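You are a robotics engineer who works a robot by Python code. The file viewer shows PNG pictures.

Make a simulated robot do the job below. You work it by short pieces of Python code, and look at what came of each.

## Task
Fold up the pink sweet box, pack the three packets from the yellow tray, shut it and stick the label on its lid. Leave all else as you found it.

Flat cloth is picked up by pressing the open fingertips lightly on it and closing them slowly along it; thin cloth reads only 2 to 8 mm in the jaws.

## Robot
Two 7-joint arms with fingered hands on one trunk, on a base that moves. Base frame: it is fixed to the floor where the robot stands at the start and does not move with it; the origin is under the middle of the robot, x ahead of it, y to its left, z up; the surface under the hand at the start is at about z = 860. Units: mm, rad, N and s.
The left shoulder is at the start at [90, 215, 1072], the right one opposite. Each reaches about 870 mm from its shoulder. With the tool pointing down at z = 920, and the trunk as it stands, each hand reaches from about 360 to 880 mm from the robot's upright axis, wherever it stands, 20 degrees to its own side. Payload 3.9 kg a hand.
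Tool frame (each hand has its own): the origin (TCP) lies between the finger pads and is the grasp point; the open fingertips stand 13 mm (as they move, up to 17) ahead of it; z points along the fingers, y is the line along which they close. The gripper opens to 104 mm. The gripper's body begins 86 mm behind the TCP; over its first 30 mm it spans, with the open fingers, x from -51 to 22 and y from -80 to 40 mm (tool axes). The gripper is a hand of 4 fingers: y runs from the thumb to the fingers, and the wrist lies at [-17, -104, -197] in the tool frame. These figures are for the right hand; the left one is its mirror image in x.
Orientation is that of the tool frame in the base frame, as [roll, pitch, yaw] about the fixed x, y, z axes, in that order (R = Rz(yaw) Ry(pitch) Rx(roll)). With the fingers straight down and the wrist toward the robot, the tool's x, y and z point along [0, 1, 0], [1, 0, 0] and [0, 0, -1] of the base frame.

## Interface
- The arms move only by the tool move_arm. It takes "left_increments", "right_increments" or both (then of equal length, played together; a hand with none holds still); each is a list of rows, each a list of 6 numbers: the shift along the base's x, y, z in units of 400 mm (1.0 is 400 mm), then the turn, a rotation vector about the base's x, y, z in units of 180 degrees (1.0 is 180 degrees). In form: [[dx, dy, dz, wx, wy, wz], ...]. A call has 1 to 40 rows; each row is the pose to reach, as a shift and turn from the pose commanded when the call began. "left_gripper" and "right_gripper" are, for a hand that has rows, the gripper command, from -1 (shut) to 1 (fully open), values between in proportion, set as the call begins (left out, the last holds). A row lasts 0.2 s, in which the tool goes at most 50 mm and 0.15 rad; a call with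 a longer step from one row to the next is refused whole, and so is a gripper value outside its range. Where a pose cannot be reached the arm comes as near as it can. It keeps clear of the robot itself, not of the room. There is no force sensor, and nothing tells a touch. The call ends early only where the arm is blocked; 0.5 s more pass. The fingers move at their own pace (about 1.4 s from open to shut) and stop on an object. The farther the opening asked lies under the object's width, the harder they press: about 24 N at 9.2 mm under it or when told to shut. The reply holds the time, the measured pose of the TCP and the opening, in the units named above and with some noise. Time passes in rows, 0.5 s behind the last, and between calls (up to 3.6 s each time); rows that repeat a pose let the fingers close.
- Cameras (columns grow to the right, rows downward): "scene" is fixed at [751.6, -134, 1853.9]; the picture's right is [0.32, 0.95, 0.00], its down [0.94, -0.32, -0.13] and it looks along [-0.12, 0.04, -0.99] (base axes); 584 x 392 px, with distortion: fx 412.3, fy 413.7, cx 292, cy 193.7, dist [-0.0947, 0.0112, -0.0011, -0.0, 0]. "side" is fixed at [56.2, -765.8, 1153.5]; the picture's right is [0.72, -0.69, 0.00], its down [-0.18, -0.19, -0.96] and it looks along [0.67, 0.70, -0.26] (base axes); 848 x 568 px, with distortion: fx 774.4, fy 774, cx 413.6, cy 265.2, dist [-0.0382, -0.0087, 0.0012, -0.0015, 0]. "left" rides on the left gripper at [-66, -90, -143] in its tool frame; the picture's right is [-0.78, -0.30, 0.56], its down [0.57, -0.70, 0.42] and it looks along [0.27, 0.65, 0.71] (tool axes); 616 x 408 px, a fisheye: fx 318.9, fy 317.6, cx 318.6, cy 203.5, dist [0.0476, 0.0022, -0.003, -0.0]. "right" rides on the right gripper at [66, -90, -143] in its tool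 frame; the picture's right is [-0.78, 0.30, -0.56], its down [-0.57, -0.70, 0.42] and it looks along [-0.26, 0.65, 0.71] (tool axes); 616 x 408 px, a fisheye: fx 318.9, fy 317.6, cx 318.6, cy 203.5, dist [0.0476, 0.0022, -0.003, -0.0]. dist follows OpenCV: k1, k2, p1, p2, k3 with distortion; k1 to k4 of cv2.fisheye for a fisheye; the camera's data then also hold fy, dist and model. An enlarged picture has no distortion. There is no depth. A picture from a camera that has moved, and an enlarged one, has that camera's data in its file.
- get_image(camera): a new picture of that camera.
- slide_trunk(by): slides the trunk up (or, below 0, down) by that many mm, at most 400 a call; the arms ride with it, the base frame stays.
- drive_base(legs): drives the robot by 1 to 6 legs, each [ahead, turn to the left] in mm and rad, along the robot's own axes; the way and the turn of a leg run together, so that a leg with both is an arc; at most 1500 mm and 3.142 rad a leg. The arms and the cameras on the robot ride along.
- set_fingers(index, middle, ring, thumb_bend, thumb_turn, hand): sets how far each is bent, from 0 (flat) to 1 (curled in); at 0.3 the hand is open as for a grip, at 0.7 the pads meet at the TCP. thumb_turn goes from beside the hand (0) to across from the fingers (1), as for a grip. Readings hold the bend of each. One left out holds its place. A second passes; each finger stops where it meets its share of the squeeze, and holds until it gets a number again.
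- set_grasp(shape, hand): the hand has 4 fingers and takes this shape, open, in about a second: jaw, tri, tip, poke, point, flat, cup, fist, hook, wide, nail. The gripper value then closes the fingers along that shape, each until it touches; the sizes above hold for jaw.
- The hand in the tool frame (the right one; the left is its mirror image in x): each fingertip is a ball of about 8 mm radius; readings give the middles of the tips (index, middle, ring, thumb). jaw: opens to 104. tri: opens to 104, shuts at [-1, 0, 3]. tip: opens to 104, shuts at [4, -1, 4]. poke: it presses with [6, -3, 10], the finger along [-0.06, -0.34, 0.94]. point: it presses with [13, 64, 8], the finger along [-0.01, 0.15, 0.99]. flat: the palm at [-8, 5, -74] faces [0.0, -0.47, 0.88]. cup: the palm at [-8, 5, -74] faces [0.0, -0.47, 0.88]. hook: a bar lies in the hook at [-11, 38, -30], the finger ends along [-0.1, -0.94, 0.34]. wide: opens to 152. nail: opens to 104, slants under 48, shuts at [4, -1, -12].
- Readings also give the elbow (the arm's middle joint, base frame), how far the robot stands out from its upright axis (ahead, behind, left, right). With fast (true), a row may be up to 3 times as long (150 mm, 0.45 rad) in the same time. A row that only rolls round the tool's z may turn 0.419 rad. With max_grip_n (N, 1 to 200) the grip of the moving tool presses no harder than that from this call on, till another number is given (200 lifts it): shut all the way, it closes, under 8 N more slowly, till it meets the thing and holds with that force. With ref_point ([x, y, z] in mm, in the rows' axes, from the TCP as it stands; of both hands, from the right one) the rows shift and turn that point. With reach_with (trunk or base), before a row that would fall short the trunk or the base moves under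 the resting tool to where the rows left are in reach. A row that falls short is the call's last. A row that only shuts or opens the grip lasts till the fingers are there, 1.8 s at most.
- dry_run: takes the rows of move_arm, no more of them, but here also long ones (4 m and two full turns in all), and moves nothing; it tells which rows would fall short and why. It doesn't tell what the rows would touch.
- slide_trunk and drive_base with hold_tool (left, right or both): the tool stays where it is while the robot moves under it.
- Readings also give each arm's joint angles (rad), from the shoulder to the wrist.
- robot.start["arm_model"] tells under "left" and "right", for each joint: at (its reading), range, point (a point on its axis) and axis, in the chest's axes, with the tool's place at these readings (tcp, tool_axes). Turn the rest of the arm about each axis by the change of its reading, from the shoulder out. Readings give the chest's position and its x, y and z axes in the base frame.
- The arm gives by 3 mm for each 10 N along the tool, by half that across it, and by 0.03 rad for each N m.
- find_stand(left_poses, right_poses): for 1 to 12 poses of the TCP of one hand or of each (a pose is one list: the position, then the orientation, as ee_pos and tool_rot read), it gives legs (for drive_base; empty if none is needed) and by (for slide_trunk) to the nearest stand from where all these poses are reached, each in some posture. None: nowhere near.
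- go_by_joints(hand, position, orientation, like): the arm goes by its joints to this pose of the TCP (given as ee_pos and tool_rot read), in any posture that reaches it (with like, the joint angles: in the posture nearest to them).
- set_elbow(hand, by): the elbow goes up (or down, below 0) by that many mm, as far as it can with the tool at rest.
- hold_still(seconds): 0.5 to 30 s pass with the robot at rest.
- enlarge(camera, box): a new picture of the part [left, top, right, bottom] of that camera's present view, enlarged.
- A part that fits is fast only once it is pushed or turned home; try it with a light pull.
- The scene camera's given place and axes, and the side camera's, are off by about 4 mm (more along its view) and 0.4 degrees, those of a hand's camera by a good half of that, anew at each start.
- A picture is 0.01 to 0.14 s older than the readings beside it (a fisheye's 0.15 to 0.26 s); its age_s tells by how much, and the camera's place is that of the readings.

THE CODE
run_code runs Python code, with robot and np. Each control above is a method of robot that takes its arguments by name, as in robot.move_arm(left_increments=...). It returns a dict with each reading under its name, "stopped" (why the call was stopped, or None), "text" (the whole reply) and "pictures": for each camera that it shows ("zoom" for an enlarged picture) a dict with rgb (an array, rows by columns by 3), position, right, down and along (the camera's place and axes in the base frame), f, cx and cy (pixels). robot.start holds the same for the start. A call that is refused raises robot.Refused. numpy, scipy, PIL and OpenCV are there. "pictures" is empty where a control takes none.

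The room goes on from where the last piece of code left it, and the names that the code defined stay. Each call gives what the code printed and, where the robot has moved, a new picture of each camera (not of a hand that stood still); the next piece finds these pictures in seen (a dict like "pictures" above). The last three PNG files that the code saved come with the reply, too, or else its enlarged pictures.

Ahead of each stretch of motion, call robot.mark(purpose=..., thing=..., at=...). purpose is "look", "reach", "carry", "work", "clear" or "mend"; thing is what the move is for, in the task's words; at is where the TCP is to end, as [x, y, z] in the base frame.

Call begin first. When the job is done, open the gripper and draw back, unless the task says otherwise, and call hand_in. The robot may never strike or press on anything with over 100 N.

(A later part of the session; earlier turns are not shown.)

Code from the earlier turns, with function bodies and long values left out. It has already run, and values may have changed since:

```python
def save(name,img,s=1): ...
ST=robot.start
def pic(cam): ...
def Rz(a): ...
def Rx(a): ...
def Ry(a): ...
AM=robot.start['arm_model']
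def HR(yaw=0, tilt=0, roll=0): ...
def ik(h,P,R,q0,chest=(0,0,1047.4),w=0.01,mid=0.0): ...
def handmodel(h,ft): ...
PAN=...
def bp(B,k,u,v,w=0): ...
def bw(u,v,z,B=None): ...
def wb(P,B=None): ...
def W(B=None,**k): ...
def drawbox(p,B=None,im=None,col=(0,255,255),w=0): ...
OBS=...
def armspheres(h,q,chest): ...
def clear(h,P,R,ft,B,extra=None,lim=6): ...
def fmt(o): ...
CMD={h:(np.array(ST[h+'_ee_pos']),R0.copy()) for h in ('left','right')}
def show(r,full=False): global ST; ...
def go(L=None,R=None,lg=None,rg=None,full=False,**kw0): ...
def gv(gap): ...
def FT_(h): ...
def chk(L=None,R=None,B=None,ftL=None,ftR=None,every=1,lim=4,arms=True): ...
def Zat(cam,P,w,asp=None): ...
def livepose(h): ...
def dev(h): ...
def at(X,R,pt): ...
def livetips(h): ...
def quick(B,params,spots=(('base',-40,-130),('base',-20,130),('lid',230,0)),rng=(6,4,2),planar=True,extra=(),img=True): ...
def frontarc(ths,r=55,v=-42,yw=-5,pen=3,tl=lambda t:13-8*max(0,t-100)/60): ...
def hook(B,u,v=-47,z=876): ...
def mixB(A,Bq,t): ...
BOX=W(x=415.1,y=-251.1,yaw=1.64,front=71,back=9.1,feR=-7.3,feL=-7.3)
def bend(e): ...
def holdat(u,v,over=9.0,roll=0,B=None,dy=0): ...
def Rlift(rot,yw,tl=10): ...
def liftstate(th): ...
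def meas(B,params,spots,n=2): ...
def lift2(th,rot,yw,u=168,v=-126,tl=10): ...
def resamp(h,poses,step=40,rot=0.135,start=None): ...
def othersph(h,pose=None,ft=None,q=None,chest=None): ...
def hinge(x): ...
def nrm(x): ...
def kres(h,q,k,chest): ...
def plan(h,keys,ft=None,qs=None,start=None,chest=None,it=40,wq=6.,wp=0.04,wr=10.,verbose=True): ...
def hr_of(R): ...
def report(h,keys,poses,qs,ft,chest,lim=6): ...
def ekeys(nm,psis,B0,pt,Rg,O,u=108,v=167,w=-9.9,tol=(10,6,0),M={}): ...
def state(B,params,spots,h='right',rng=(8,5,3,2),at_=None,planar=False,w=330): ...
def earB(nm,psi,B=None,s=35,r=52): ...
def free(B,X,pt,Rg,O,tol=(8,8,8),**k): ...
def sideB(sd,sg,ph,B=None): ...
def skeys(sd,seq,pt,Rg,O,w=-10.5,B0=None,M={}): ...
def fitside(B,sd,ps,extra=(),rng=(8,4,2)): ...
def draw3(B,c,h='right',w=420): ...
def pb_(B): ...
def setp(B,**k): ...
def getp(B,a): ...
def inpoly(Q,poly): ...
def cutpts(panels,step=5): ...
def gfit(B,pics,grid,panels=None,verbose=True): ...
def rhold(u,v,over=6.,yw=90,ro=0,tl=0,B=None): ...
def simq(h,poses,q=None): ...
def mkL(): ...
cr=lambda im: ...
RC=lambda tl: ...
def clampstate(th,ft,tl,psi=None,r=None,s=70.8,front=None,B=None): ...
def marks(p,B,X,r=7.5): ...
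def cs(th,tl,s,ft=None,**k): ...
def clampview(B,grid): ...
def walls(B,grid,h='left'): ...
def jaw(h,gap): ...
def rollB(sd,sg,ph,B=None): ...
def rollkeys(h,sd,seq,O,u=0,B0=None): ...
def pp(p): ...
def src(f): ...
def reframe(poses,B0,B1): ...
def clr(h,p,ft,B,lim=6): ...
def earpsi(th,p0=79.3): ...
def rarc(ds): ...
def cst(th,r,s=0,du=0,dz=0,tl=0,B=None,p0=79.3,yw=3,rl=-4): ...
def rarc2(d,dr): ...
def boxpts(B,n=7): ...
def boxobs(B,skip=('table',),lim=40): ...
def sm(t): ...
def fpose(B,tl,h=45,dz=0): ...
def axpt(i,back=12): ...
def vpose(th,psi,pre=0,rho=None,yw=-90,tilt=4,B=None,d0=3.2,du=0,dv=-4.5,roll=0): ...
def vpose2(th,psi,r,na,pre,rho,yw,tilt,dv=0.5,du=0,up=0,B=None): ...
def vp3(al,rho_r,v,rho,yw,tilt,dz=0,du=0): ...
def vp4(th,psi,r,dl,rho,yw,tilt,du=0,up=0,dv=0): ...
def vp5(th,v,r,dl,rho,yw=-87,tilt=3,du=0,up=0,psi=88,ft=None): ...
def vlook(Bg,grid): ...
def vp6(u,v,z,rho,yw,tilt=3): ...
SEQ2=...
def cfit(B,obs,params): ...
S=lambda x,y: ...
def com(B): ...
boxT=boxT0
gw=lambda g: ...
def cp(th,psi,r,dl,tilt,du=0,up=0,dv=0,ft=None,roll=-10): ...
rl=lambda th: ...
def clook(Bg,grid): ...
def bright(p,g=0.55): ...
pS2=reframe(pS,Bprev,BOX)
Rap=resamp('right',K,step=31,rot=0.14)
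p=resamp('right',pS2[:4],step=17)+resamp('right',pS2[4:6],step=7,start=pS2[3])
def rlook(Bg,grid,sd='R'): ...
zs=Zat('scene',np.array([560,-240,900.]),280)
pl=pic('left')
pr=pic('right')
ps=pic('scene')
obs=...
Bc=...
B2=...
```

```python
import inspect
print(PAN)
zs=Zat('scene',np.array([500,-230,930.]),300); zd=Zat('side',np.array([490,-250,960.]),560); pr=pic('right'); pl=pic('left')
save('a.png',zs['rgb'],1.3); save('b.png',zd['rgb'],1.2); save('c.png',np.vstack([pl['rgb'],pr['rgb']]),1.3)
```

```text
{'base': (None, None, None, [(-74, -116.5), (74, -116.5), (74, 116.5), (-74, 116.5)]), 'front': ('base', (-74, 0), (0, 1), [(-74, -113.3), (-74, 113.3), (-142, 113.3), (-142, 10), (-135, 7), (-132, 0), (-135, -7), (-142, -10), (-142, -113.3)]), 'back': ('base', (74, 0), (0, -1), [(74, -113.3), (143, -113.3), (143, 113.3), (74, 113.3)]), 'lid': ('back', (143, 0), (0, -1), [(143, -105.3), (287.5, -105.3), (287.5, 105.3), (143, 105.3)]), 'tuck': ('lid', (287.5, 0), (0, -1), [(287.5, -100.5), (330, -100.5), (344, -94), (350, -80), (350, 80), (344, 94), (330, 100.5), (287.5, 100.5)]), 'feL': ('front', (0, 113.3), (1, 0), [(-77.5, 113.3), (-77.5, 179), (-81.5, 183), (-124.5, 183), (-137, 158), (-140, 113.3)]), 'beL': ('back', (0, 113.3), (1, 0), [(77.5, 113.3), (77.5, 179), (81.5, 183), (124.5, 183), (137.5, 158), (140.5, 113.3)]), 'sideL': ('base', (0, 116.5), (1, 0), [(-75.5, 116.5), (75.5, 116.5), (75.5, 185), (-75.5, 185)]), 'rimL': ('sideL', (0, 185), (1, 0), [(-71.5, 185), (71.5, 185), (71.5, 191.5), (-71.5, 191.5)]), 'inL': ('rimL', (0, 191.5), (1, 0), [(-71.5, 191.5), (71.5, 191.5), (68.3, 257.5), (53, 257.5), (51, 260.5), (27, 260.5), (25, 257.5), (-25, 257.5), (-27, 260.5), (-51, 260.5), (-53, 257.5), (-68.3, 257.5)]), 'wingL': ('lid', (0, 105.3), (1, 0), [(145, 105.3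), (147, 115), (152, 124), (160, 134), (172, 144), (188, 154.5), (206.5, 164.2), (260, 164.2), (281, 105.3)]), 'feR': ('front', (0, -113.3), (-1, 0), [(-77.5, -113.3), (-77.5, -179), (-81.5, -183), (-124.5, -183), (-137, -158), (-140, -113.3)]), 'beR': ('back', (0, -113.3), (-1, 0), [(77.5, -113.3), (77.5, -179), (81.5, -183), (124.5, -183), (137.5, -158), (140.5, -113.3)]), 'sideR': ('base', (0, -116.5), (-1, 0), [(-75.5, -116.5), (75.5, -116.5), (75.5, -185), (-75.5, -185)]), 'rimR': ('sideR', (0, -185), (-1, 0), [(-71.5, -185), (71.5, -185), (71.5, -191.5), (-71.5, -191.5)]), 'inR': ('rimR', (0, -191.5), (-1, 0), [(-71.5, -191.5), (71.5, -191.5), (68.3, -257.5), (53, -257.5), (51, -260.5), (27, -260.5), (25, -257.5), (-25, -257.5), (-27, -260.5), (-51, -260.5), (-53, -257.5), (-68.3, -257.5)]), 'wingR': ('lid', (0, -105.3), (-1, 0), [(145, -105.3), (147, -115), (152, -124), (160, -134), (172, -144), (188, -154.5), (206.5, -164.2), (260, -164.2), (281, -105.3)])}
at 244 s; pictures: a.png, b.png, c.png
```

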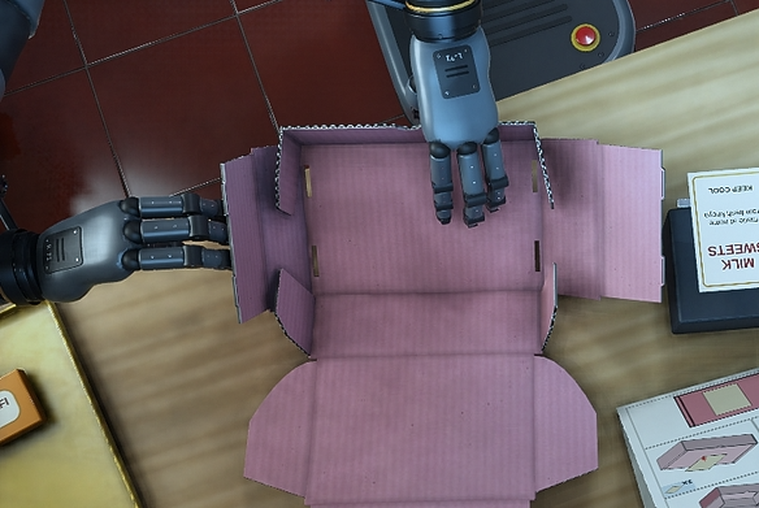

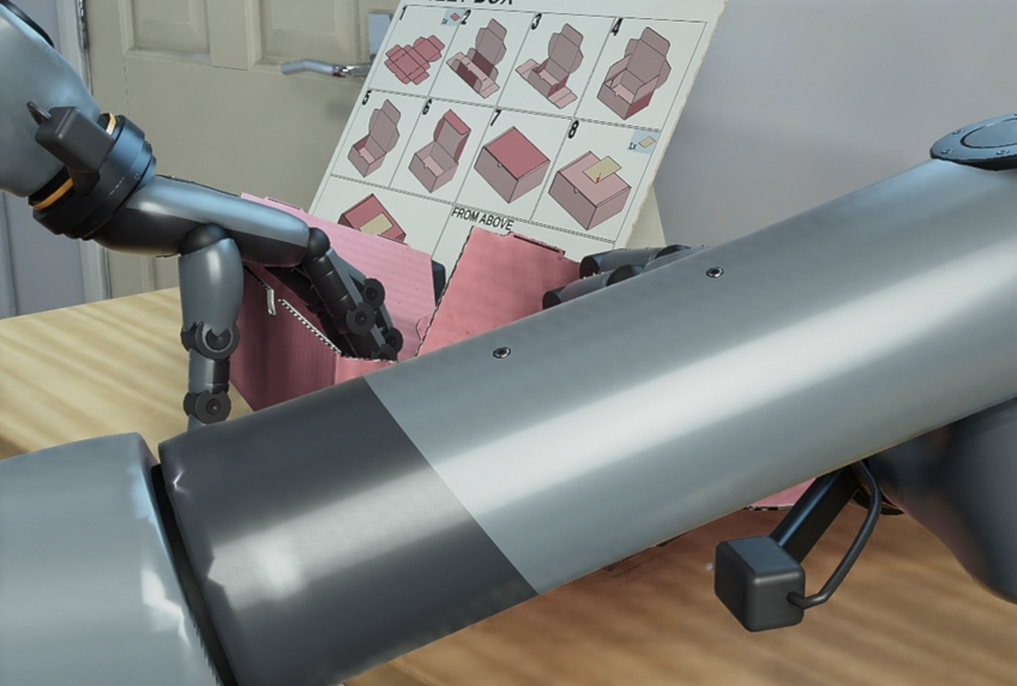

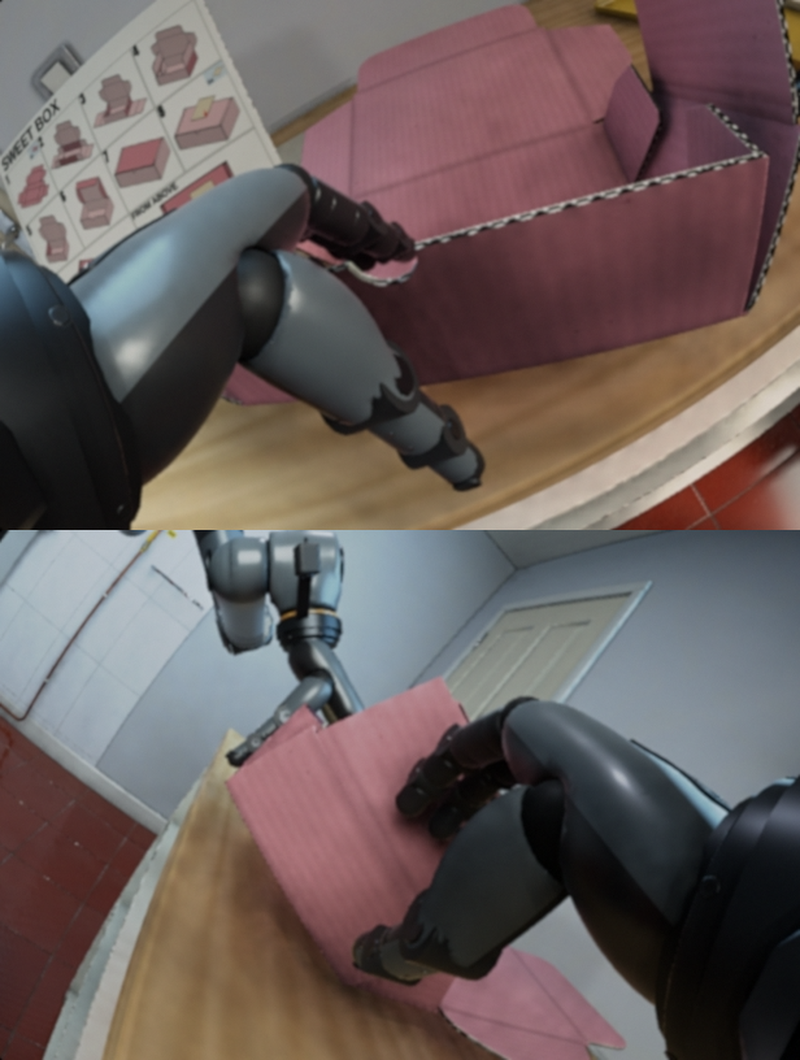

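```python
s=1/1.3
obs=[(zs,'front',(-142,-113.3),np.array((281,130))*s),(zs,'front',(-142,113.3),np.array((536,124))*s),
(zs,'back',(74,-113.3),np.array((313,294))*s),(zs,'back',(74,113.3),np.array((541,290))*s),
(zs,'back',(143,-113.3),np.array((312,357))*s),(zs,'back',(143,113.3),np.array((543,353))*s),
(zs,'lid',(287.5,-105.3),np.array((306,503))*s),(zs,'lid',(287.5,105.3),np.array((535,501))*s),
(zs,'inL',(-68.3,257.5),np.array((661,150))*s),(zs,'inL',(68.3,257.5),np.array((661,302))*s),
(zs,'inR',(-68.3,-257.5),np.array((224,164))*s),(zs,'inR',(68.3,-257.5),np.array((241,323))*s),
(pl,'front',(-142,-113.3),np.array((765,155))*s),(pl,'front',(-74,-113.3),np.array((745,314))*s)]
B1=W(BOX,x=465,y=-220,yaw=-17,z=885,pitch=18,roll=0,front=70,back=38,feL=75,feR=75,beL=75,beR=75,sideR=65,sideL=38)
B1=cfit(B1,obs,['x','y','z','yaw','pitch','roll','front','back','sideL','sideR'])
B1=gfit(B1,[zs,zd,pl,pr],[{'x':(4,1),'y':(4,1),'yaw':(2,.5)},{'pitch':(4,1),'z':(4,1),'back':(4,1)},{'front':(6,1),'roll':(3,1)},{'sideR':(8,1),'inR':(10,2)},{'sideL':(6,1)},{'feL':(15,2)},{'feR':(15,2)},{'beL':(15,2)},{'beR':(15,2)},{'lid':(6,1)}])
print({k:round(v,1) for k,v in B1.items()})
for u,v in ((-74,-116.5),(-74,116.5),(74,-116.5),(74,116.5)): print(bp(B1,'base',u,v).round(1))
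print(bp(B1,'tuck',350,0).round(1))
save('a.png',drawbox(zs,B1),1.5); save('b.png',drawbox(zd,B1),1.2); save('c.png',np.vstack([drawbox(pl,B1),drawbox(pr,B1)]),1.3)
```

```text
rms 0.94 {'x': 459.8, 'y': -191.8, 'z': 887.8, 'yaw': -17.6, 'pitch': 23.2, 'roll': -0.8, 'front': 74.5, 'back': 37.9, 'sideL': 38.1, 'sideR': 70.8}
gfit {'x': 460.1, 'y': -192.2, 'yaw': -17.6, 'pitch': 23.0, 'z': 888.7, 'back': 39.0, 'front': 74.8, 'roll': -0.6, 'sideR': 71.2, 'inR': 6.1, 'sideL': 38.2, 'feL': 79.1, 'feR': 83.7, 'beL': 77.1, 'beR': 77.7, 'lid': -0.5} 784
{'x': 460.1, 'y': -192.2, 'yaw': -17.6, 'z': 888.7, 'front': 74.8, 'back': 39.0, 'lid': -0.5, 'tuck': 0.0, 'feL': 79.1, 'beL': 77.1, 'sideL': 38.2, 'rimL': 1.6, 'inL': 1.6, 'wingL': 0.0, 'feR': 83.7, 'beR': 77.7, 'sideR': 71.2, 'rimR': 8.1, 'inR': 6.1, 'wingR': 0.0, 'pitch': 23.0, 'roll': -0.6}
[ 360.  -282.4  918.8]
[430.4 -60.3 916.6]
[ 489.7 -324.1  860.9]
[ 560.1 -102.   858.7]
[ 778.6 -292.7  933.8]
at 244 s; pictures: a.png, b.png, c.png
```

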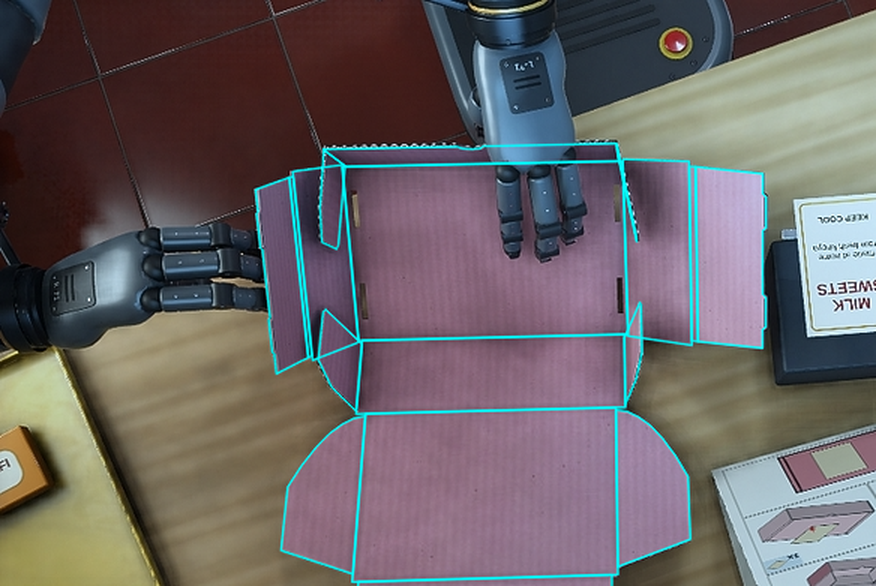

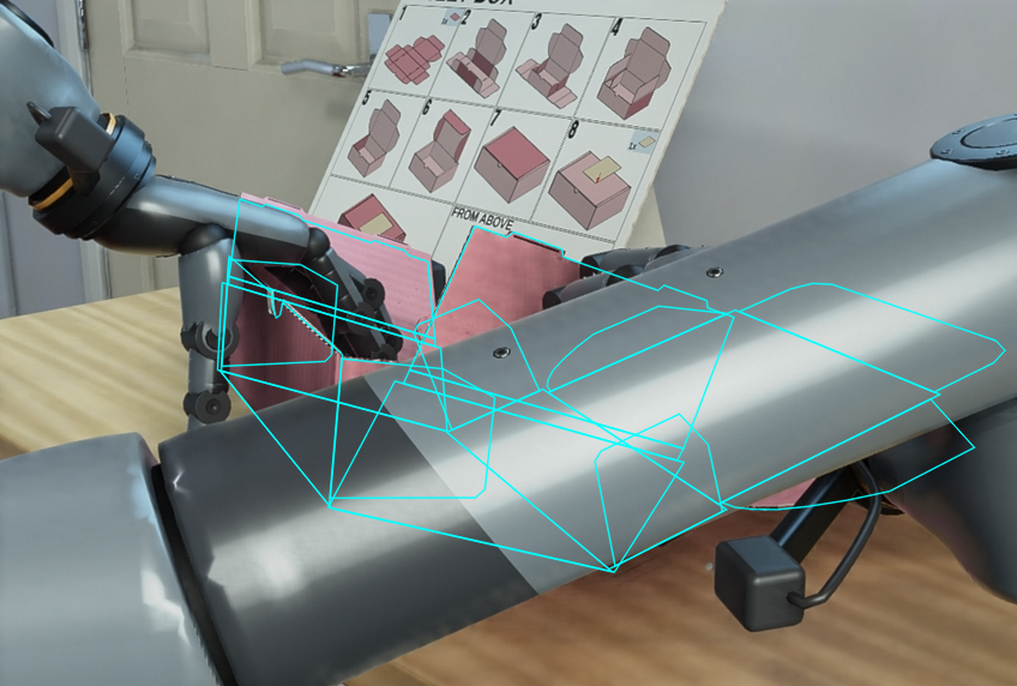

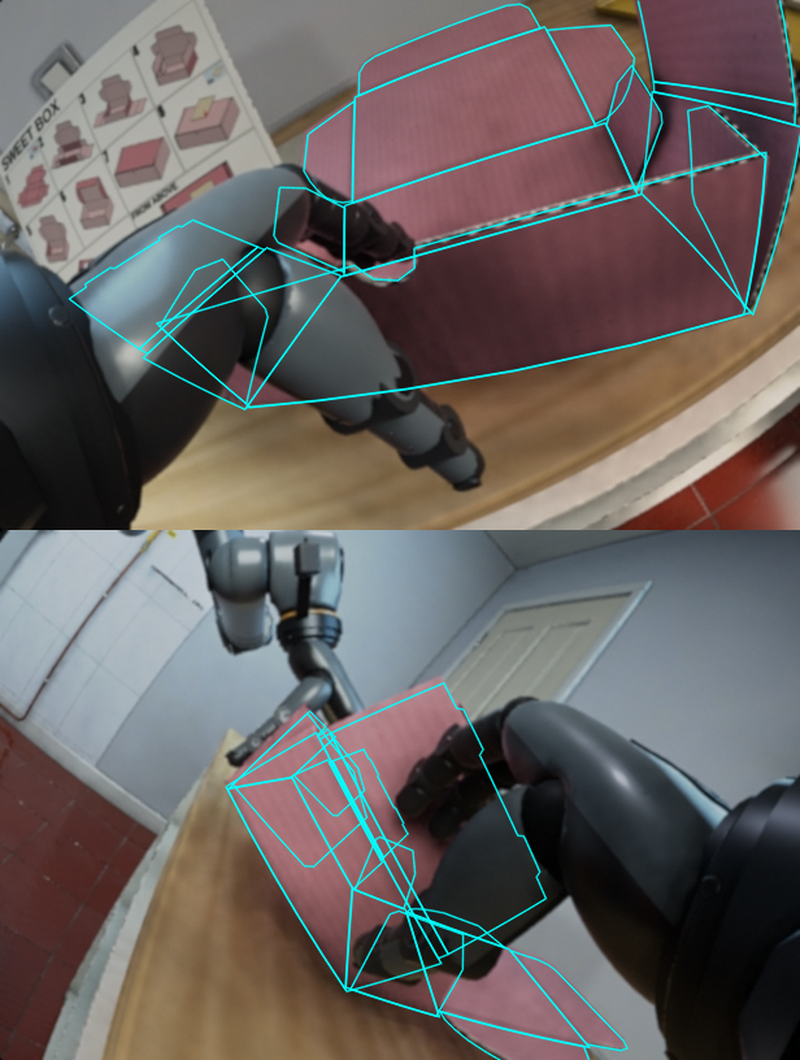

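```python
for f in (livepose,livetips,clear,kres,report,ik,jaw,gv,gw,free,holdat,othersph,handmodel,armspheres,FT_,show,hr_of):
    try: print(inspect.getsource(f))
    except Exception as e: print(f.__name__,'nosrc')
for h in ('left','right'):
    P,R=livepose(h); X=np.array([P+R@t for t in livetips(h)]); T=boxT(B1)['base']
    print(h,X.round(1),((X-T[1])@T[0]).round(1),clr(h,(P,R),livetips(h),B1,15))
print(OBS)
print(ST)
```

```text
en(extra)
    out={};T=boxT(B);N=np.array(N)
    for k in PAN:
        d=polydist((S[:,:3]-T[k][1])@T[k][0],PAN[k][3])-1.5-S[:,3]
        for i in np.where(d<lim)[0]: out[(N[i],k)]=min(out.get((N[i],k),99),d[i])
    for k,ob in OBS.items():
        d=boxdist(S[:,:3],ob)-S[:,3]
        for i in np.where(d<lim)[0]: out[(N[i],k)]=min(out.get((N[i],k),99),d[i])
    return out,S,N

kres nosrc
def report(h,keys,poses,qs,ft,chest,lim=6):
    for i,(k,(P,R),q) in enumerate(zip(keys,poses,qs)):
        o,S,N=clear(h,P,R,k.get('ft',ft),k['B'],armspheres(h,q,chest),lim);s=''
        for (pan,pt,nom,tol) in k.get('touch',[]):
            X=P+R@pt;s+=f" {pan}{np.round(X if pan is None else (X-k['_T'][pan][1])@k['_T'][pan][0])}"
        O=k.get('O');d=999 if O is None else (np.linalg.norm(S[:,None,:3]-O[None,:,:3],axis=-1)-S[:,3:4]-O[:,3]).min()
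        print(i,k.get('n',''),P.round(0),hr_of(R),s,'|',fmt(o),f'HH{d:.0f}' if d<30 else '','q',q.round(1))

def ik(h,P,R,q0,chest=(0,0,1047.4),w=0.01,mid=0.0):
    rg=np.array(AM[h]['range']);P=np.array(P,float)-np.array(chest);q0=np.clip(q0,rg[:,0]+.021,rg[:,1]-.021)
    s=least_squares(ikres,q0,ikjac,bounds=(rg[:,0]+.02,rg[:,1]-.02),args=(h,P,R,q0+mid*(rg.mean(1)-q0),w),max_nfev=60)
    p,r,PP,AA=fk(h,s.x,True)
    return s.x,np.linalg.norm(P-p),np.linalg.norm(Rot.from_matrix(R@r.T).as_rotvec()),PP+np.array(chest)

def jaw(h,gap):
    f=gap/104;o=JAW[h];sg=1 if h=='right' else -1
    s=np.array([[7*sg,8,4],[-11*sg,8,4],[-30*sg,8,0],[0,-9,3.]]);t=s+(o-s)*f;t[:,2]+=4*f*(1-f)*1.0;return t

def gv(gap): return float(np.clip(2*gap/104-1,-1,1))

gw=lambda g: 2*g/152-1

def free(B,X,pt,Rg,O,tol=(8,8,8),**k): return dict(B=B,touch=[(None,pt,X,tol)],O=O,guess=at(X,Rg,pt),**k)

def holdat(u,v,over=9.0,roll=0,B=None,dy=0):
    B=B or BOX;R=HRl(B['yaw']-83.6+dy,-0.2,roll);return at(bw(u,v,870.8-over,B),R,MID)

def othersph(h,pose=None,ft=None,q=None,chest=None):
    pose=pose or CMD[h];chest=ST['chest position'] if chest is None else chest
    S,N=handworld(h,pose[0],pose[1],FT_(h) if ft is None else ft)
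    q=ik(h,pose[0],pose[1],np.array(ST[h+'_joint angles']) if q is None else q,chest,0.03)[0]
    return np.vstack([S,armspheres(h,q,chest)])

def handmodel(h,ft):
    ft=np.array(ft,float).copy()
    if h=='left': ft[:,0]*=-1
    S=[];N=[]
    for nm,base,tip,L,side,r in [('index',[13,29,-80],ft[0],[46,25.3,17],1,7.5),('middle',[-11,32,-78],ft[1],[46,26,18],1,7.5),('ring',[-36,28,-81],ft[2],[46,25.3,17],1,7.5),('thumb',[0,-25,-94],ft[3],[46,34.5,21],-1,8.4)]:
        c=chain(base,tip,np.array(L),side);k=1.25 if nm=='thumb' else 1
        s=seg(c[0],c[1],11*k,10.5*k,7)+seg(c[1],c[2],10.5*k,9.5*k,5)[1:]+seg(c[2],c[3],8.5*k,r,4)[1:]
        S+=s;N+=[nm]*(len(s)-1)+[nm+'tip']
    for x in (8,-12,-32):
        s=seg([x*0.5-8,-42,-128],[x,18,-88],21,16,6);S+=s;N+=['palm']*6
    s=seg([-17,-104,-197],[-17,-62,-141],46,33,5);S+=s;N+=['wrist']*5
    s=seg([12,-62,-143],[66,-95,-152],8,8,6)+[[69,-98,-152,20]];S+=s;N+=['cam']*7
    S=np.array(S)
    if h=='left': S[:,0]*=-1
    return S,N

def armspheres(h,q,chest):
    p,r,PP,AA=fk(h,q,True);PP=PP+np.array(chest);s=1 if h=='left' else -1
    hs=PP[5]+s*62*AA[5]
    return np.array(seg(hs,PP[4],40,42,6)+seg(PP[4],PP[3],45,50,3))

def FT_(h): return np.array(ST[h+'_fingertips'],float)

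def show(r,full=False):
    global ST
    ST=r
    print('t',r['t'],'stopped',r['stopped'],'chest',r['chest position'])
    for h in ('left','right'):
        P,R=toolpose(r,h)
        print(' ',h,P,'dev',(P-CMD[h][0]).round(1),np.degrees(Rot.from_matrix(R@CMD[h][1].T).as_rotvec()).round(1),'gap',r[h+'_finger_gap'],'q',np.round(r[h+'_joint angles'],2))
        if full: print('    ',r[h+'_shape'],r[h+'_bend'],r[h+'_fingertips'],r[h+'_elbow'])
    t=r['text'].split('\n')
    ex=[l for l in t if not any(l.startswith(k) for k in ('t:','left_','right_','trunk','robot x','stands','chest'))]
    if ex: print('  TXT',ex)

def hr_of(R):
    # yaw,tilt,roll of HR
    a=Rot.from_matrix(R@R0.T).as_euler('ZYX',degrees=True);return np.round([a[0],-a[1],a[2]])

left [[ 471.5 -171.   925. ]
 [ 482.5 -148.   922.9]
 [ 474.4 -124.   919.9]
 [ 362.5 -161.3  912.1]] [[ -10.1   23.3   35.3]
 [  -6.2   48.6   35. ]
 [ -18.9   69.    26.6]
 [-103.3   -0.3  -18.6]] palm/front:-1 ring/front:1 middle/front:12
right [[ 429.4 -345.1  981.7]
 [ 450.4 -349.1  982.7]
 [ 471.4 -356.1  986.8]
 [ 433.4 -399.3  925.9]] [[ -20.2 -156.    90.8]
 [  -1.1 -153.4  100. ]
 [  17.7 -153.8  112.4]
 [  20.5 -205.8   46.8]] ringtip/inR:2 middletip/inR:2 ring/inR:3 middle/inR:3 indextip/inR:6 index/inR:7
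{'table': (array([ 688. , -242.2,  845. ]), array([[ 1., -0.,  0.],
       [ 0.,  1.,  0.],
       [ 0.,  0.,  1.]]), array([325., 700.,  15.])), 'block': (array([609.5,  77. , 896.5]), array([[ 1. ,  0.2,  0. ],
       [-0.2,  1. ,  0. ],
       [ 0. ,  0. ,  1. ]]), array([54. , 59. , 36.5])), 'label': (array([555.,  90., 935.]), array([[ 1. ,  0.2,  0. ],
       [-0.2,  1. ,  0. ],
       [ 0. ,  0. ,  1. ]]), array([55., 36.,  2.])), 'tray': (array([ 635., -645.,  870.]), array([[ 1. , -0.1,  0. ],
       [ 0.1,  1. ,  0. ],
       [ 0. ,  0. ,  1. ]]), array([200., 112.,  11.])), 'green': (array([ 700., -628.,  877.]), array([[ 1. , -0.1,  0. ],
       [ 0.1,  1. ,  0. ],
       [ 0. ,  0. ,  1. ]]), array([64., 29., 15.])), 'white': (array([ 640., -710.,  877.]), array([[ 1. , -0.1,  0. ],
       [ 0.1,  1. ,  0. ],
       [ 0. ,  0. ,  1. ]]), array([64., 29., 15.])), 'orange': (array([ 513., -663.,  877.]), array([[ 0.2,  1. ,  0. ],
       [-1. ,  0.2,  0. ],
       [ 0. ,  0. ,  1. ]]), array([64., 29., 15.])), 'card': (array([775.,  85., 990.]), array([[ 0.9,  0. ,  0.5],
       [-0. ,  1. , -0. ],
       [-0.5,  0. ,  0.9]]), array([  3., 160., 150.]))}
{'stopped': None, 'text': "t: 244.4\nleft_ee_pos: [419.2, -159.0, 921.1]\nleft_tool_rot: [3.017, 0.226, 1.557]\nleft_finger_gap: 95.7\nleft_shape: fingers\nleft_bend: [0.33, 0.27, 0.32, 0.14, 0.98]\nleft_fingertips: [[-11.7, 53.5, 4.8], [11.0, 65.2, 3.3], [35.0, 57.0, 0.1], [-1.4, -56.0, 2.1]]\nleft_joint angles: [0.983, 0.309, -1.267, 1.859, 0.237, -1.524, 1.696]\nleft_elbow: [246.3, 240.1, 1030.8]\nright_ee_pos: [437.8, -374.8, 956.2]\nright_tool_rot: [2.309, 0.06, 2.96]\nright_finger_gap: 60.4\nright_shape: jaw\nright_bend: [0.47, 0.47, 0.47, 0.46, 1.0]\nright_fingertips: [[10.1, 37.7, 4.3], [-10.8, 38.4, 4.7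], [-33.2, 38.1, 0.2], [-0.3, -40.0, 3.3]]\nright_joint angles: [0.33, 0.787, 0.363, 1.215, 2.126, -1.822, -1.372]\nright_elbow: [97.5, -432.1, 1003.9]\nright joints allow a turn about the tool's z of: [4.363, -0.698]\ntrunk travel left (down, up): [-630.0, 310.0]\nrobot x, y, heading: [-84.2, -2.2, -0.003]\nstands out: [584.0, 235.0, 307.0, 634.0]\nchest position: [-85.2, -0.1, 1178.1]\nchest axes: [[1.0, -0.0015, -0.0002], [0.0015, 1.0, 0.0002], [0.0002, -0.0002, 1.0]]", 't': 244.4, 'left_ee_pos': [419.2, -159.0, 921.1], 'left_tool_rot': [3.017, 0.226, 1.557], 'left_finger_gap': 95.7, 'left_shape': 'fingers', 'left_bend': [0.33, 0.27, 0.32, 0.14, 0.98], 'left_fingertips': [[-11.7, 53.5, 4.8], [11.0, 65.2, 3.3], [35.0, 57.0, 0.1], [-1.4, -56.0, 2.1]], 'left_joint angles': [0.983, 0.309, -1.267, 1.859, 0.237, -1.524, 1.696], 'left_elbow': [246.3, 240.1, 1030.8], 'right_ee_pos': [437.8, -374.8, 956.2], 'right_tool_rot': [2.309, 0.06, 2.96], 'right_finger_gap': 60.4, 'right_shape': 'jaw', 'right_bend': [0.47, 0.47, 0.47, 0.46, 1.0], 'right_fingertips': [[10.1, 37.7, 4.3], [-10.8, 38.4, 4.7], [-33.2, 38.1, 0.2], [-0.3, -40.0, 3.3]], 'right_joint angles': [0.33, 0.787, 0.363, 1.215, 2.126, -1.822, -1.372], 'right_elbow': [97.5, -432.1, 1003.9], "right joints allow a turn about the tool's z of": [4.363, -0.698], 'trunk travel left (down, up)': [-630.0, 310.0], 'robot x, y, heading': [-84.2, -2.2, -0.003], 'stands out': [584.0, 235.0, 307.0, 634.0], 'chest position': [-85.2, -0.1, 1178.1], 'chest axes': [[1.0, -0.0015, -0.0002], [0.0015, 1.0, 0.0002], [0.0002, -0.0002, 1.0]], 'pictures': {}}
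at 244 s; pictures: scene, side
```

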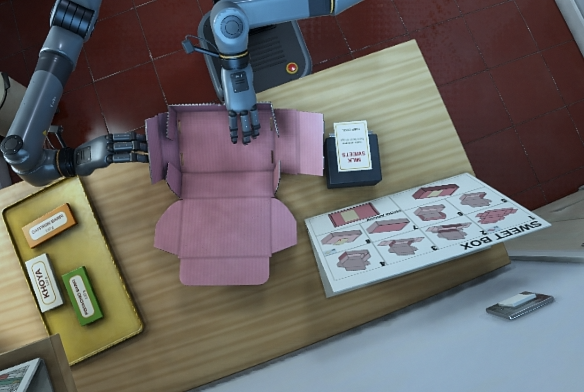

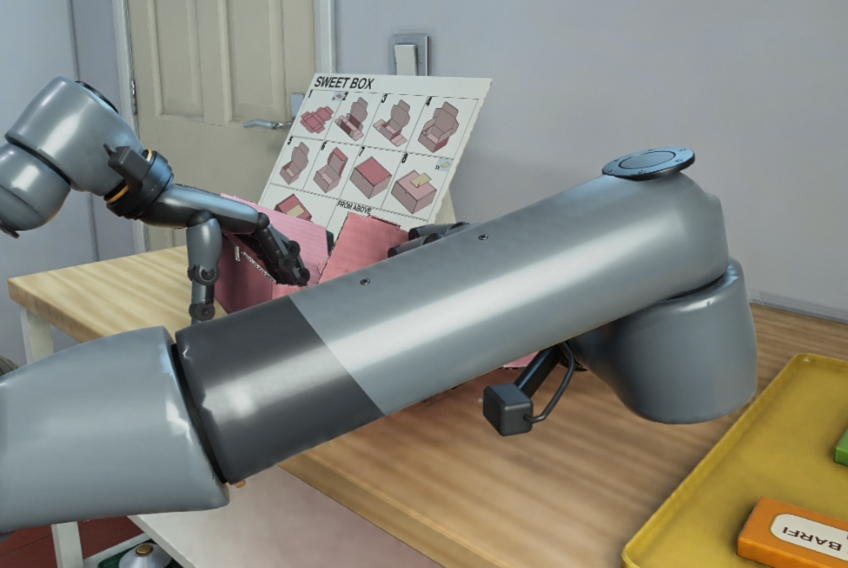

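```python
print(np.array(AM['left']['range']).round(2).tolist())
hb=bp(B1,'base',74,0); d=Rz(np.radians(B1['yaw']))@np.array([1,0,0.])
c0=hb-74*d
Bf=W(B1,x=c0[0],y=c0[1],z=861.5,pitch=0,roll=0,sideR=50,front=72)
print(Bf['x'],Bf['y'])
def earpose(B,opt,lam,r,h,tl=0,ear='beL'):
    # tool pose pinching the ear; lam = lean of the hand body toward the ear's free end, relative to the ear
    Re,te=boxT(B)[ear]   # columns: up(h), out(r), inside normal
    up,er,n=Re[:,0],Re[:,1],Re[:,2]
    z=-(np.cos(np.radians(lam))*up+np.sin(np.radians(lam))*er)
    y=n if opt==1 else -n
    x=np.cross(y,z); R=np.c_[x,y,z]@Rx(np.radians(tl))
    return at(bp(B,ear,74+h,113.3+r,0),R,[0,0,3.5])
ch=ST['chest position']; q0=np.array(ST['left_joint angles'])
rng=np.random.default_rng(0); rg=np.array(AM['left']['range'])
def bestik(h,P,R,q0,ch,n=6):
    rg=np.array(AM[h]['range']);best=None
    for i in range(n):
        qq=q0 if i==0 else np.clip(q0+rng.normal(0,.7,7),rg[:,0],rg[:,1])
        q,e,a,PP=ik(h,P,R,qq,ch,0.01)
        c=e+a*200+np.linalg.norm(q-q0)*.3
        if best is None or c<best[0]: best=(c,q,e,a,PP)
    return best[1:]
for opt,r,h in ((1,47,42),(2,35,46)):
  for lam in (20,35,50,65):
    for th,psi in ((39,77),(86,85)):
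        B=W(Bf,back=th,beL=psi); P,R=earpose(B,opt,lam,r,h)
        q,e,a,PP=bestik('left',P,R,q0,ch)
        o=clear('left',P,R,jaw('left',3),B,armspheres('left',q,ch),8)[0]
        print(opt,lam,th,P.round(0),hr_of(R),f'e{e:.0f} a{a:.2f}',q.round(1),fmt({k:v for k,v in o.items() if k[1]!='beL'}))
```

```text
[[-1.15, 2.97], [-0.4, 2.57], [-2.57, 2.57], [0.03, 2.51], [-2.86, 2.86], [-2.01, 2.01], [-3.0, 3.0]]
454.3651259257259 -190.68711289620694
1 20 39 [568. -96. 926.] [-116.   10.  -30.] e87 a0.21 [ 1.4  0.  -0.5  0.4  1.6 -1.8 -1.2] 
1 20 86 [518. -88. 910.] [-113.    0.   16.] e0 a0.00 [ 1.7  0.5 -2.1  1.2 -0.1  0.7  1.2] 
1 35 39 [567. -96. 927.] [-116.   10.  -15.] e53 a0.13 [ 1.4  0.  -0.5  0.4  1.6 -1.7 -1.4] 
1 35 86 [517. -87. 910.] [-113.    0.   31.] e0 a0.00 [ 0.9  0.5 -0.8  1.6  1.3 -1.  -1.1] 
1 50 39 [566. -96. 927.] [-116.   10.   -0.] e19 a0.05 [ 1.4  0.  -0.5  0.4  1.6 -1.5 -1.5] 
1 50 86 [516. -87. 909.] [-113.    0.   46.] e0 a0.00 [ 1.4  0.8 -1.8  1.6 -0.3  0.1  0.8] 
1 65 39 [565. -95. 927.] [-116.   10.   15.] e0 a0.00 [ 1.5  0.3 -2.   0.6 -0.   1.1  1.1] 
1 65 86 [516. -87. 908.] [-113.    0.   61.] e0 a0.00 [ 1.1  0.8 -1.5  1.6 -0.6  0.   0.6] palm/feL:-2
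2 20 39 [ 577. -102.  920.] [ 64. -10.  30.] e70 a0.17 [ 1.7 -0.2 -1.6  0.4  1.6 -1.8  1.7] 
2 20 86 [529. -92. 913.] [ 67.  -0. -16.] e0 a0.00 [ 1.1 -0.  -1.1  1.2  0.4 -1.9  2.4] 
2 35 39 [ 576. -102.  920.] [ 64. -10.  15.] e36 a0.09 [ 1.7 -0.2 -1.7  0.4  1.6 -1.7  1.9] 
2 35 86 [528. -92. 913.] [ 67.  -0. -31.] e0 a0.00 [ 1.   0.  -1.1  1.3  0.1 -1.9  2.5] 
2 50 39 [ 575. -101.  920.] [ 64. -10.   0.] e3 a0.01 [ 1.7 -0.2 -1.7  0.4  1.5 -1.6  2. ] 
2 50 86 [528. -92. 912.] [ 67.  -0. -46.] e0 a0.00 [ 0.9  0.1 -1.2  1.4 -0.2 -1.8  2.7] ring/sideL:3 palm/feL:5 ringtip/sideL:7 ring/rimL:8
2 65 39 [ 575. -101.  920.] [ 64. -10. -15.] e0 a0.00 [ 1.3  0.  -1.1  1.   0.6 -1.7  2.3] 
2 65 86 [527. -91. 912.] [ 67.  -0. -61.] e0 a0.00 [ 0.8  0.1 -1.3  1.4 -0.4 -1.6  2.9] palm/feL:-14 ring/sideL:-4 ringtip/sideL:3 palm/front:4 wrist/front:5 ring/rimL:6
at 244 s; pictures: none, as the robot has not moved
```

```python
print(SEQ2)
for lam in (50,55,60,65):
    for fr in (72,80,86):
        B=W(Bf,back=87,beL=87,front=fr,feL=79); P,R=earpose(B,1,lam,40,33)
        o=clear('left',P,R,jaw('left',3),B,None,8)[0]
        print(lam,fr,hr_of(R),fmt({k:v for k,v in o.items() if k[1]!='beL'}))
for cx in (-85,-35,15):
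    chx=np.array([cx,0,1178.]); q=None
    for th,psi in ((87,87),(75,85),(63,82),(51,80),(39,77)):
        B=W(Bf,back=th,beL=psi); P,R=earpose(B,1,57,40,33)
        q,e,a,PP=ik('left',P,R,np.array([1.1,.8,-1.5,1.6,0,0.3,0.3]) if q is None else q,chx,0.01)
        print(cx,th,P.round(0),hr_of(R),f'e{e:.0f} a{a:.2f}',q.round(1),PP[3].round(0))
```

```text
[(54, 14, 61, 60, 0, 44, 75), (66, 15, 62, 60, 0, 46, 77), (78, 17, 62, 60, 0, 48, 80), (88, 21, 60, 60, 0, 50, 83), (90, 29, 55, 60, 0, 51, 85), (90, 39, 50, 60, 0, 52, 86), (90, 50, 46.5, 60, 0, 51, 87), (88.5, 63, 44.5, 60, 45, 50, 88), (88, 82, 44.5, 60, 38, 42, 90), (88, 100, 45.5, 60, 31, 35, 90), (88, 116, 45, 50, 31, 25, 90), (88, 130, 44, 42, 31, 16, 90), (88, 145, 43, 32, 30, 7, 90), (89, 160, 42, 21, 29, 1, 90), (90, 180, 41, 9, 28, 0, 90)]
50 72 [-111.    0.   47.] 
50 80 [-111.    0.   47.] 
50 86 [-111.    0.   47.] 
55 72 [-111.    0.   52.] palm/feL:2
55 80 [-111.    0.   52.] palm/feL:5
55 86 [-111.    0.   52.] 
60 72 [-111.    0.   57.] palm/feL:-5 thumb/feL:6
60 80 [-111.    0.   57.] palm/feL:-2 thumb/feL:7
60 86 [-111.    0.   57.] palm/feL:1 thumb/feL:7
65 72 [-111.    0.   62.] palm/feL:-10 thumb/feL:5 thumb/sideL:8
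65 80 [-111.    0.   62.] palm/feL:-9 thumb/feL:6 thumb/sideL:8
65 86 [-111.    0.   62.] palm/feL:-7 thumb/feL:6 palm/front:7 thumb/sideL:8
-85 87 [521. -91. 899.] [-111.    0.   54.] e0 a0.00 [ 1.2  0.8 -1.6  1.7 -0.1 -0.1  0.3] [ 258.  349. 1136.]
-85 75 [529. -92. 906.] [-112.    1.   42.] e0 a0.00 [ 1.5  0.7 -1.9  1.5  0.1  0.2  0.5] [ 280.  313. 1206.]
-85 63 [540. -93. 912.] [-115.    4.   30.] e0 a0.00 [ 1.7  0.6 -2.1  1.3  0.2  0.5  0.7] [ 289.  270. 1234.]
-85 51 [551. -95. 915.] [-115.    6.   18.] e0 a0.00 [ 1.7  0.4 -2.2  1.   0.2  0.8  0.9] [ 295.  221. 1222.]
-85 39 [563. -96. 916.] [-116.   10.    7.] e6 a0.01 [ 1.5  0.1 -2.5  0.3  0.5  1.4  1.1] [ 284.  156. 1143.]
-35 87 [521. -91. 899.] [-111.    0.   54.] e0 a0.00 [ 1.2  0.8 -1.6  1.8 -0.1 -0.2  0.3] [ 296.  368. 1131.]
-35 75 [529. -92. 906.] [-112.    1.   42.] e0 a0.00 [ 1.5  0.8 -1.9  1.8  0.1  0.   0.5] [ 321.  336. 1210.]
-35 63 [540. -93. 912.] [-115.    4.   30.] e0 a0.00 [ 1.7  0.7 -2.1  1.6  0.2  0.3  0.7] [ 331.  292. 1254.]
-35 51 [551. -95. 915.] [-115.    6.   18.] e0 a0.00 [ 1.8  0.5 -2.2  1.3  0.3  0.7  0.9] [ 338.  248. 1260.]
-35 39 [563. -96. 916.] [-116.   10.    7.] e0 a0.00 [ 1.7  0.4 -2.3  0.9  0.3  1.   1. ] [ 345.  203. 1225.]
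15 87 [521. -91. 899.] [-111.    0.   54.] e0 a0.00 [ 1.1  0.9 -1.6  2.  -0.1 -0.3  0.3] [ 335.  383. 1123.]
15 75 [529. -92. 906.] [-112.    1.   42.] e0 a0.00 [ 1.5  0.9 -1.9  2.   0.2 -0.1  0.4] [ 361.  356. 1203.]
15 63 [540. -93. 912.] [-115.    4.   30.] e0 a0.00 [ 1.7  0.8 -2.1  1.8  0.3  0.2  0.6] [ 372.  311. 1265.]
15 51 [551. -95. 915.] [-115.    6.   18.] e0 a0.00 [ 1.9  0.6 -2.2  1.6  0.3  0.5  0.8] [ 379.  265. 1286.]
15 39 [563. -96. 916.] [-116.   10.    7.] e0 a0.00 [ 1.8  0.5 -2.3  1.3  0.4  0.9  1. ] [ 388.  226. 1269.]
at 244 s; pictures: none, as the robot has not moved
```

```python
BH=W(Bf,back=87,beL=87,front=82,feL=79,feR=82,beR=82)
def tipkey(h,sd,B,sg,ph,gap,tilt,r,w,yaw=90,roll=0,u=10):
    sv=1 if sd=='L' else -1
    Bk=rollB(sd,sg,ph,B); ft=jaw(h,gap)
    return at(bp(Bk,'in'+sd,u,sv*(191.5+r),w),HR(-sv*yaw+B['yaw'],tilt,roll),ft[1]),Bk,ft
def ballon(sg,ph,nrm=80):
    be=np.radians(np.clip(sg+ph-nrm,0,90)); return 66+7.5*np.cos(be),-1.5-7.5*np.sin(be)
SA=[(52,16,25),(62,19,25),(62,35,25),(60,55,25),(58,75,25),(58,95,25)]
SB=[(68,100,60,60,25),(78,100,53,60,27),(88,100,46,58,28),(88,116,45,50,22),(88,130,44,42,15),(88,145,43,32,7),(89,160,42,21,1),(90,180,41,9,0)]
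KR=[tipkey('right','R',BH,sg,ph,60,tl,*ballon(sg,ph)) for sg,ph,tl in SA]+[tipkey('right','R',BH,sg,ph,g,tl,r,-9.2) for sg,ph,r,g,tl in SB]
for cx in (-85,-35,15):
    chx=np.array([cx,0,1178.]); q=np.array(ST['right_joint angles'])
    for i,((P,R),Bk,ft) in enumerate(KR):
        q,e,a,PP=ik('right',P,R,q,chx,0.02)
        o=clear('right',P,R,ft,Bk,armspheres('right',q,chx),6)[0]
        if cx==-35 or e>1: print(cx,i,P.round(0),f'e{e:.0f} a{a:.2f}',q.round(1),fmt(o), wb(P+R@ft[3],Bk).round(0))
# left: continuous from now
for cx in (-85,-35,15):
    chx=np.array([cx,0,1178.]); q=np.array(ST['left_joint angles'])
    ks=[earpose(W(Bf,back=th,beL=psi),1,57,40,33) for th,psi in ((39,77),(51,80),(63,82),(75,85),(87,87))]
    path=resamp('left',[(ks[0][0]+np.array([0,0,70]),ks[0][1]),ks[0]],start=(CMD['left'][0]+np.array([0,0,80]),CMD['left'][1]))
    for P,R in path[:-1]: q,e,a,PP=ik('left',P,R,q,chx,0.03)
    for P,R in ks:
        q,e,a,PP=ik('left',P,R,q,chx,0.02); print(cx,P.round(0),f'e{e:.0f} a{a:.2f}',q.round(1),PP[3].round(0),fmt({k:v for k,v in clear('left',P,R,jaw('left',3),Bf,armspheres('left',q,chx),15)[0].items() if k[1] in OBS}))
```

```text
-35 0 [ 385. -407.  977.] e0 a0.00 [-0.1  0.9  0.6  1.8  2.  -1.8 -1.1] middletip/inR:-1 indextip/inR:-1 ringtip/inR:-1 middle/inR:3 ring/inR:4 index/inR:4 [  -1. -261.  958.]
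-35 1 [ 393. -381.  988.] e0 a0.00 [-0.1  0.9  0.6  1.9  2.  -1.7 -1. ] middletip/inR:-1 indextip/inR:-1 ringtip/inR:-1 middle/inR:4 ring/inR:4 index/inR:4 [  -1. -234.  970.]
-35 2 [ 399. -363.  989.] e0 a0.00 [-0.1  0.8  0.6  1.9  2.  -1.7 -1. ] middletip/inR:-1 indextip/inR:-1 ringtip/inR:0 middle/inR:4 index/inR:4 ring/inR:5 [  -1. -215.  971.]
-35 3 [ 405. -345.  983.] e0 a0.00 [-0.1  0.8  0.5  2.   2.  -1.6 -1. ] middletip/inR:-1 indextip/inR:-0 ringtip/inR:1 middle/inR:5 index/inR:5 ring/inR:6 [  -1. -196.  964.]
-35 4 [ 410. -330.  971.] e0 a0.00 [-0.1  0.8  0.5  2.   1.9 -1.6 -1. ] middletip/inR:-0 indextip/inR:-0 ringtip/inR:2 middle/inR:5 index/inR:5 [  -1. -180.  952.]
-35 5 [ 414. -315.  953.] e0 a0.00 [-0.1  0.8  0.4  2.   1.9 -1.6 -1. ] middletip/inR:-0 indextip/inR:0 ringtip/inR:3 middle/inR:5 index/inR:5 thumbtip/rimR:6 thumbtip/inR:6 [  -1. -164.  934.]
-35 6 [ 418. -304.  940.] e0 a0.00 [-0.1  0.8  0.4  2.   1.8 -1.5 -1. ] middletip/inR:0 indextip/inR:0 thumbtip/sideR:1 thumbtip/rimR:1 ringtip/inR:3 thumb/sideR:4 thumb/rimR:4 middle/inR:5 index/inR:6 [  -1. -152.  921.]
-35 7 [ 420. -295.  931.] e0 a0.00 [-0.1  0.7  0.4  2.   1.8 -1.5 -1. ] indextip/inR:0 middletip/inR:0 ringtip/inR:3 index/inR:6 thumbtip/sideR:6 middle/inR:6 [  -1. -143.  911.]
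-35 8 [ 423. -288.  924.] e0 a0.00 [-0.1  0.7  0.3  2.   1.8 -1.5 -1. ] indextip/inR:-0 middletip/inR:0 ringtip/inR:2 thumbtip/beR:3 thumbtip/feR:5 index/inR:5 middle/inR:6 thumbtip/sideR:6 [  -1. -134.  903.]
-35 9 [ 423. -287.  916.] e0 a0.00 [-0.1  0.8  0.3  2.   1.8 -1.5 -1. ] indextip/inR:-0 middletip/inR:0 thumbtip/beR:1 ringtip/inR:2 thumbtip/feR:2 thumbtip/sideR:3 thumb/beR:4 index/inR:5 thumb/feR:5 middle/inR:6 [  -1. -131.  900.]
-35 10 [ 423. -288.  910.] e0 a0.00 [-0.   0.8  0.2  2.   1.7 -1.5 -0.9] indextip/inR:-0 middletip/inR:0 thumbtip/beR:0 thumbtip/feR:1 ringtip/inR:2 thumbtip/sideR:2 thumb/beR:3 thumb/feR:4 index/inR:5 thumb/sideR:5 middle/inR:6 [  -1. -130.  899.]
-35 11 [ 422. -290.  905.] e0 a0.00 [-0.   0.9  0.2  2.1  1.6 -1.5 -0.8] thumbtip/beR:-1 indextip/inR:-0 thumbtip/feR:0 middletip/inR:0 thumbtip/sideR:0 thumb/beR:1 ringtip/inR:2 thumb/feR:2 thumb/sideR:3 index/inR:5 middle/inR:6 [  -1. -128.  899.]
-35 12 [ 421. -292.  899.] e0 a0.00 [ 0.   0.9  0.1  2.1  1.5 -1.5 -0.8] thumbtip/beR:-2 thumbtip/sideR:-1 thumbtip/feR:-1 thumb/beR:-1 indextip/inR:-0 thumb/feR:0 middletip/inR:0 thumb/sideR:1 ringtip/inR:1 index/inR:4 middle/inR:5 ring/inR:6 [  -1. -126.  896.]
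-35 13 [ 419. -298.  893.] e0 a0.00 [ 0.   0.9  0.1  2.1  1.5 -1.5 -0.8] thumbtip/beR:-2 thumbtip/feR:-2 thumb/beR:-0 ringtip/inR:0 indextip/inR:0 middletip/inR:0 thumb/feR:0 thumbtip/sideR:0 index/inR:3 thumb/sideR:3 ring/inR:4 middle/inR:4 [  -1. -127.  890.]
-85 [563. -96. 916.] e3 a0.01 [ 1.4  0.  -0.6  0.4  1.6 -1.5 -1.6] [ 280.  134. 1150.] 
-85 [551. -95. 915.] e0 a0.00 [ 1.1  0.2 -0.6  1.1  1.5 -1.3 -1.3] [ 264.  223. 1062.] 
-85 [540. -93. 912.] e0 a0.00 [ 0.9  0.3 -0.7  1.5  1.3 -1.2 -1.3] [ 237.  260. 1021.] 
-85 [529. -92. 906.] e0 a0.00 [ 0.7  0.4 -0.7  1.7  1.1 -1.  -1.3] [204. 282. 986.] 
-85 [521. -91. 899.] e0 a0.00 [ 0.5  0.4 -0.7  1.8  0.8 -0.8 -1.3] [165. 294. 956.] 
-35 [563. -96. 916.] e0 a0.00 [ 1.2  0.3 -0.9  1.1  1.8 -1.3 -1.3] [ 331.  236. 1104.] 
-35 [551. -95. 915.] e0 a0.00 [ 1.1  0.5 -0.9  1.5  1.7 -1.1 -1.2] [ 315.  289. 1082.] 
-35 [540. -93. 912.] e0 a0.00 [ 1.   0.6 -1.   1.7  1.4 -0.9 -1.1] [ 293.  324. 1061.] 
-35 [529. -92. 906.] e0 a0.00 [ 0.8  0.6 -1.   1.9  1.1 -0.8 -1. ] [ 263.  343. 1028.] 
-35 [521. -91. 899.] e0 a0.00 [ 0.6  0.6 -1.   2.   0.7 -0.6 -1. ] [221. 348. 986.] 
15 [563. -96. 916.] e0 a0.00 [ 1.1  0.5 -1.   1.4  1.8 -1.2 -1.1] [ 370.  282. 1093.] 
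15 [551. -95. 915.] e0 a0.00 [ 1.   0.6 -1.   1.7  1.6 -1.  -1. ] [ 353.  322. 1081.] 
15 [540. -93. 912.] e0 a0.00 [ 0.9  0.7 -1.   1.9  1.3 -0.8 -0.9] [ 331.  350. 1062.] 
15 [529. -92. 906.] e0 a0.00 [ 0.7  0.7 -1.   2.1  0.9 -0.8 -0.8] [ 297.  363. 1024.] 
15 [521. -91. 899.] e0 a0.00 [ 0.5  0.7 -1.   2.1  0.5 -0.7 -0.8] [251. 364. 980.]
at 244 s; pictures: none, as the robot has not moved
```

```python
def pitched(p,**k):
    dd=Rz(np.radians(B1['yaw']))@Ry(np.radians(p))@np.array([74,0,0.])
    c=np.array([hb[0],hb[1],861.0])-dd
    return W(B1,x=c[0],y=c[1],z=c[2],pitch=p,roll=0,**k)
ev=Rz(np.radians(B1['yaw']))@np.array([0,1,0.]); eu=Rz(np.radians(B1['yaw']))@np.array([1,0,0.]); ez=np.array([0,0,1.])
e0=bp(pitched(23),'front',-142,45)
PL,RL=CMD['left']; PR,RR=CMD['right']
ps=[23,23,20,15,10,6,4]
Lr=[(PL+bp(pitched(p),'front',-142,45)-e0,RL) for p in ps]
Rh=HR(90+B1['yaw'],30)
Rr=[(PR-ev*14,RR),(PR-ev*36,RR),(PR-ev*56+ez*5,RR)]
Rr+=resamp('right',[(np.array([372.,-440,1000]),Rh)],start=Rr[-1],step=20,rot=.1)
sg=[66,57,50,50,50,50,50,50]
print(len(Rr))
chk(Lr,Rr,[pitched(p,sideR=s_) for p,s_ in zip(ps,sg)],lim=8)
print([ (p[0]+p[1]@livetips('left')[3]).round(0) for p in Lr])
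```

```text
7
0  |L palm/front:-2 ring/front:2 |R ringtip/inR:3 ring/inR:3 middletip/inR:4 middle/inR:4 
1  |L palm/front:-2 ring/front:2 |R ring/inR:4 ringtip/inR:5 middle/inR:5 middletip/inR:8 
2  |L palm/front:-2 ring/front:2 |R ringtip/inR:5 middle/inR:7 middletip/inR:8 ring/inR:8 
3  |L palm/front:-2 ring/front:2 ringtip/base:7 |R  
4  |L palm/front:-2 ringtip/base:1 ring/front:2 ring/base:6 middletip/base:7 |R  
5  |L ringtip/base:-3 palm/front:-2 middletip/base:2 ring/front:2 ring/base:2 indextip/base:4 middle/base:7 |R  
6  |L ringtip/base:-5 palm/front:-2 middletip/base:-1 ring/base:0 indextip/base:1 ring/front:2 middle/base:5 ringtip/table:5 index/base:6 |R  
q end [ 0.9  0.3 -1.4  1.9  0.1 -1.5  1.8] [ 0.1  1.   0.5  1.5  2.1 -1.8 -1.1]
[array([ 364., -161.,  913.]), array([ 364., -161.,  913.]), array([ 358., -159.,  906.]), array([ 349., -156.,  894.]), array([ 340., -153.,  881.]), array([ 334., -152.,  870.]), array([ 332., -151.,  865.])]
at 244 s; pictures: scene, side
```

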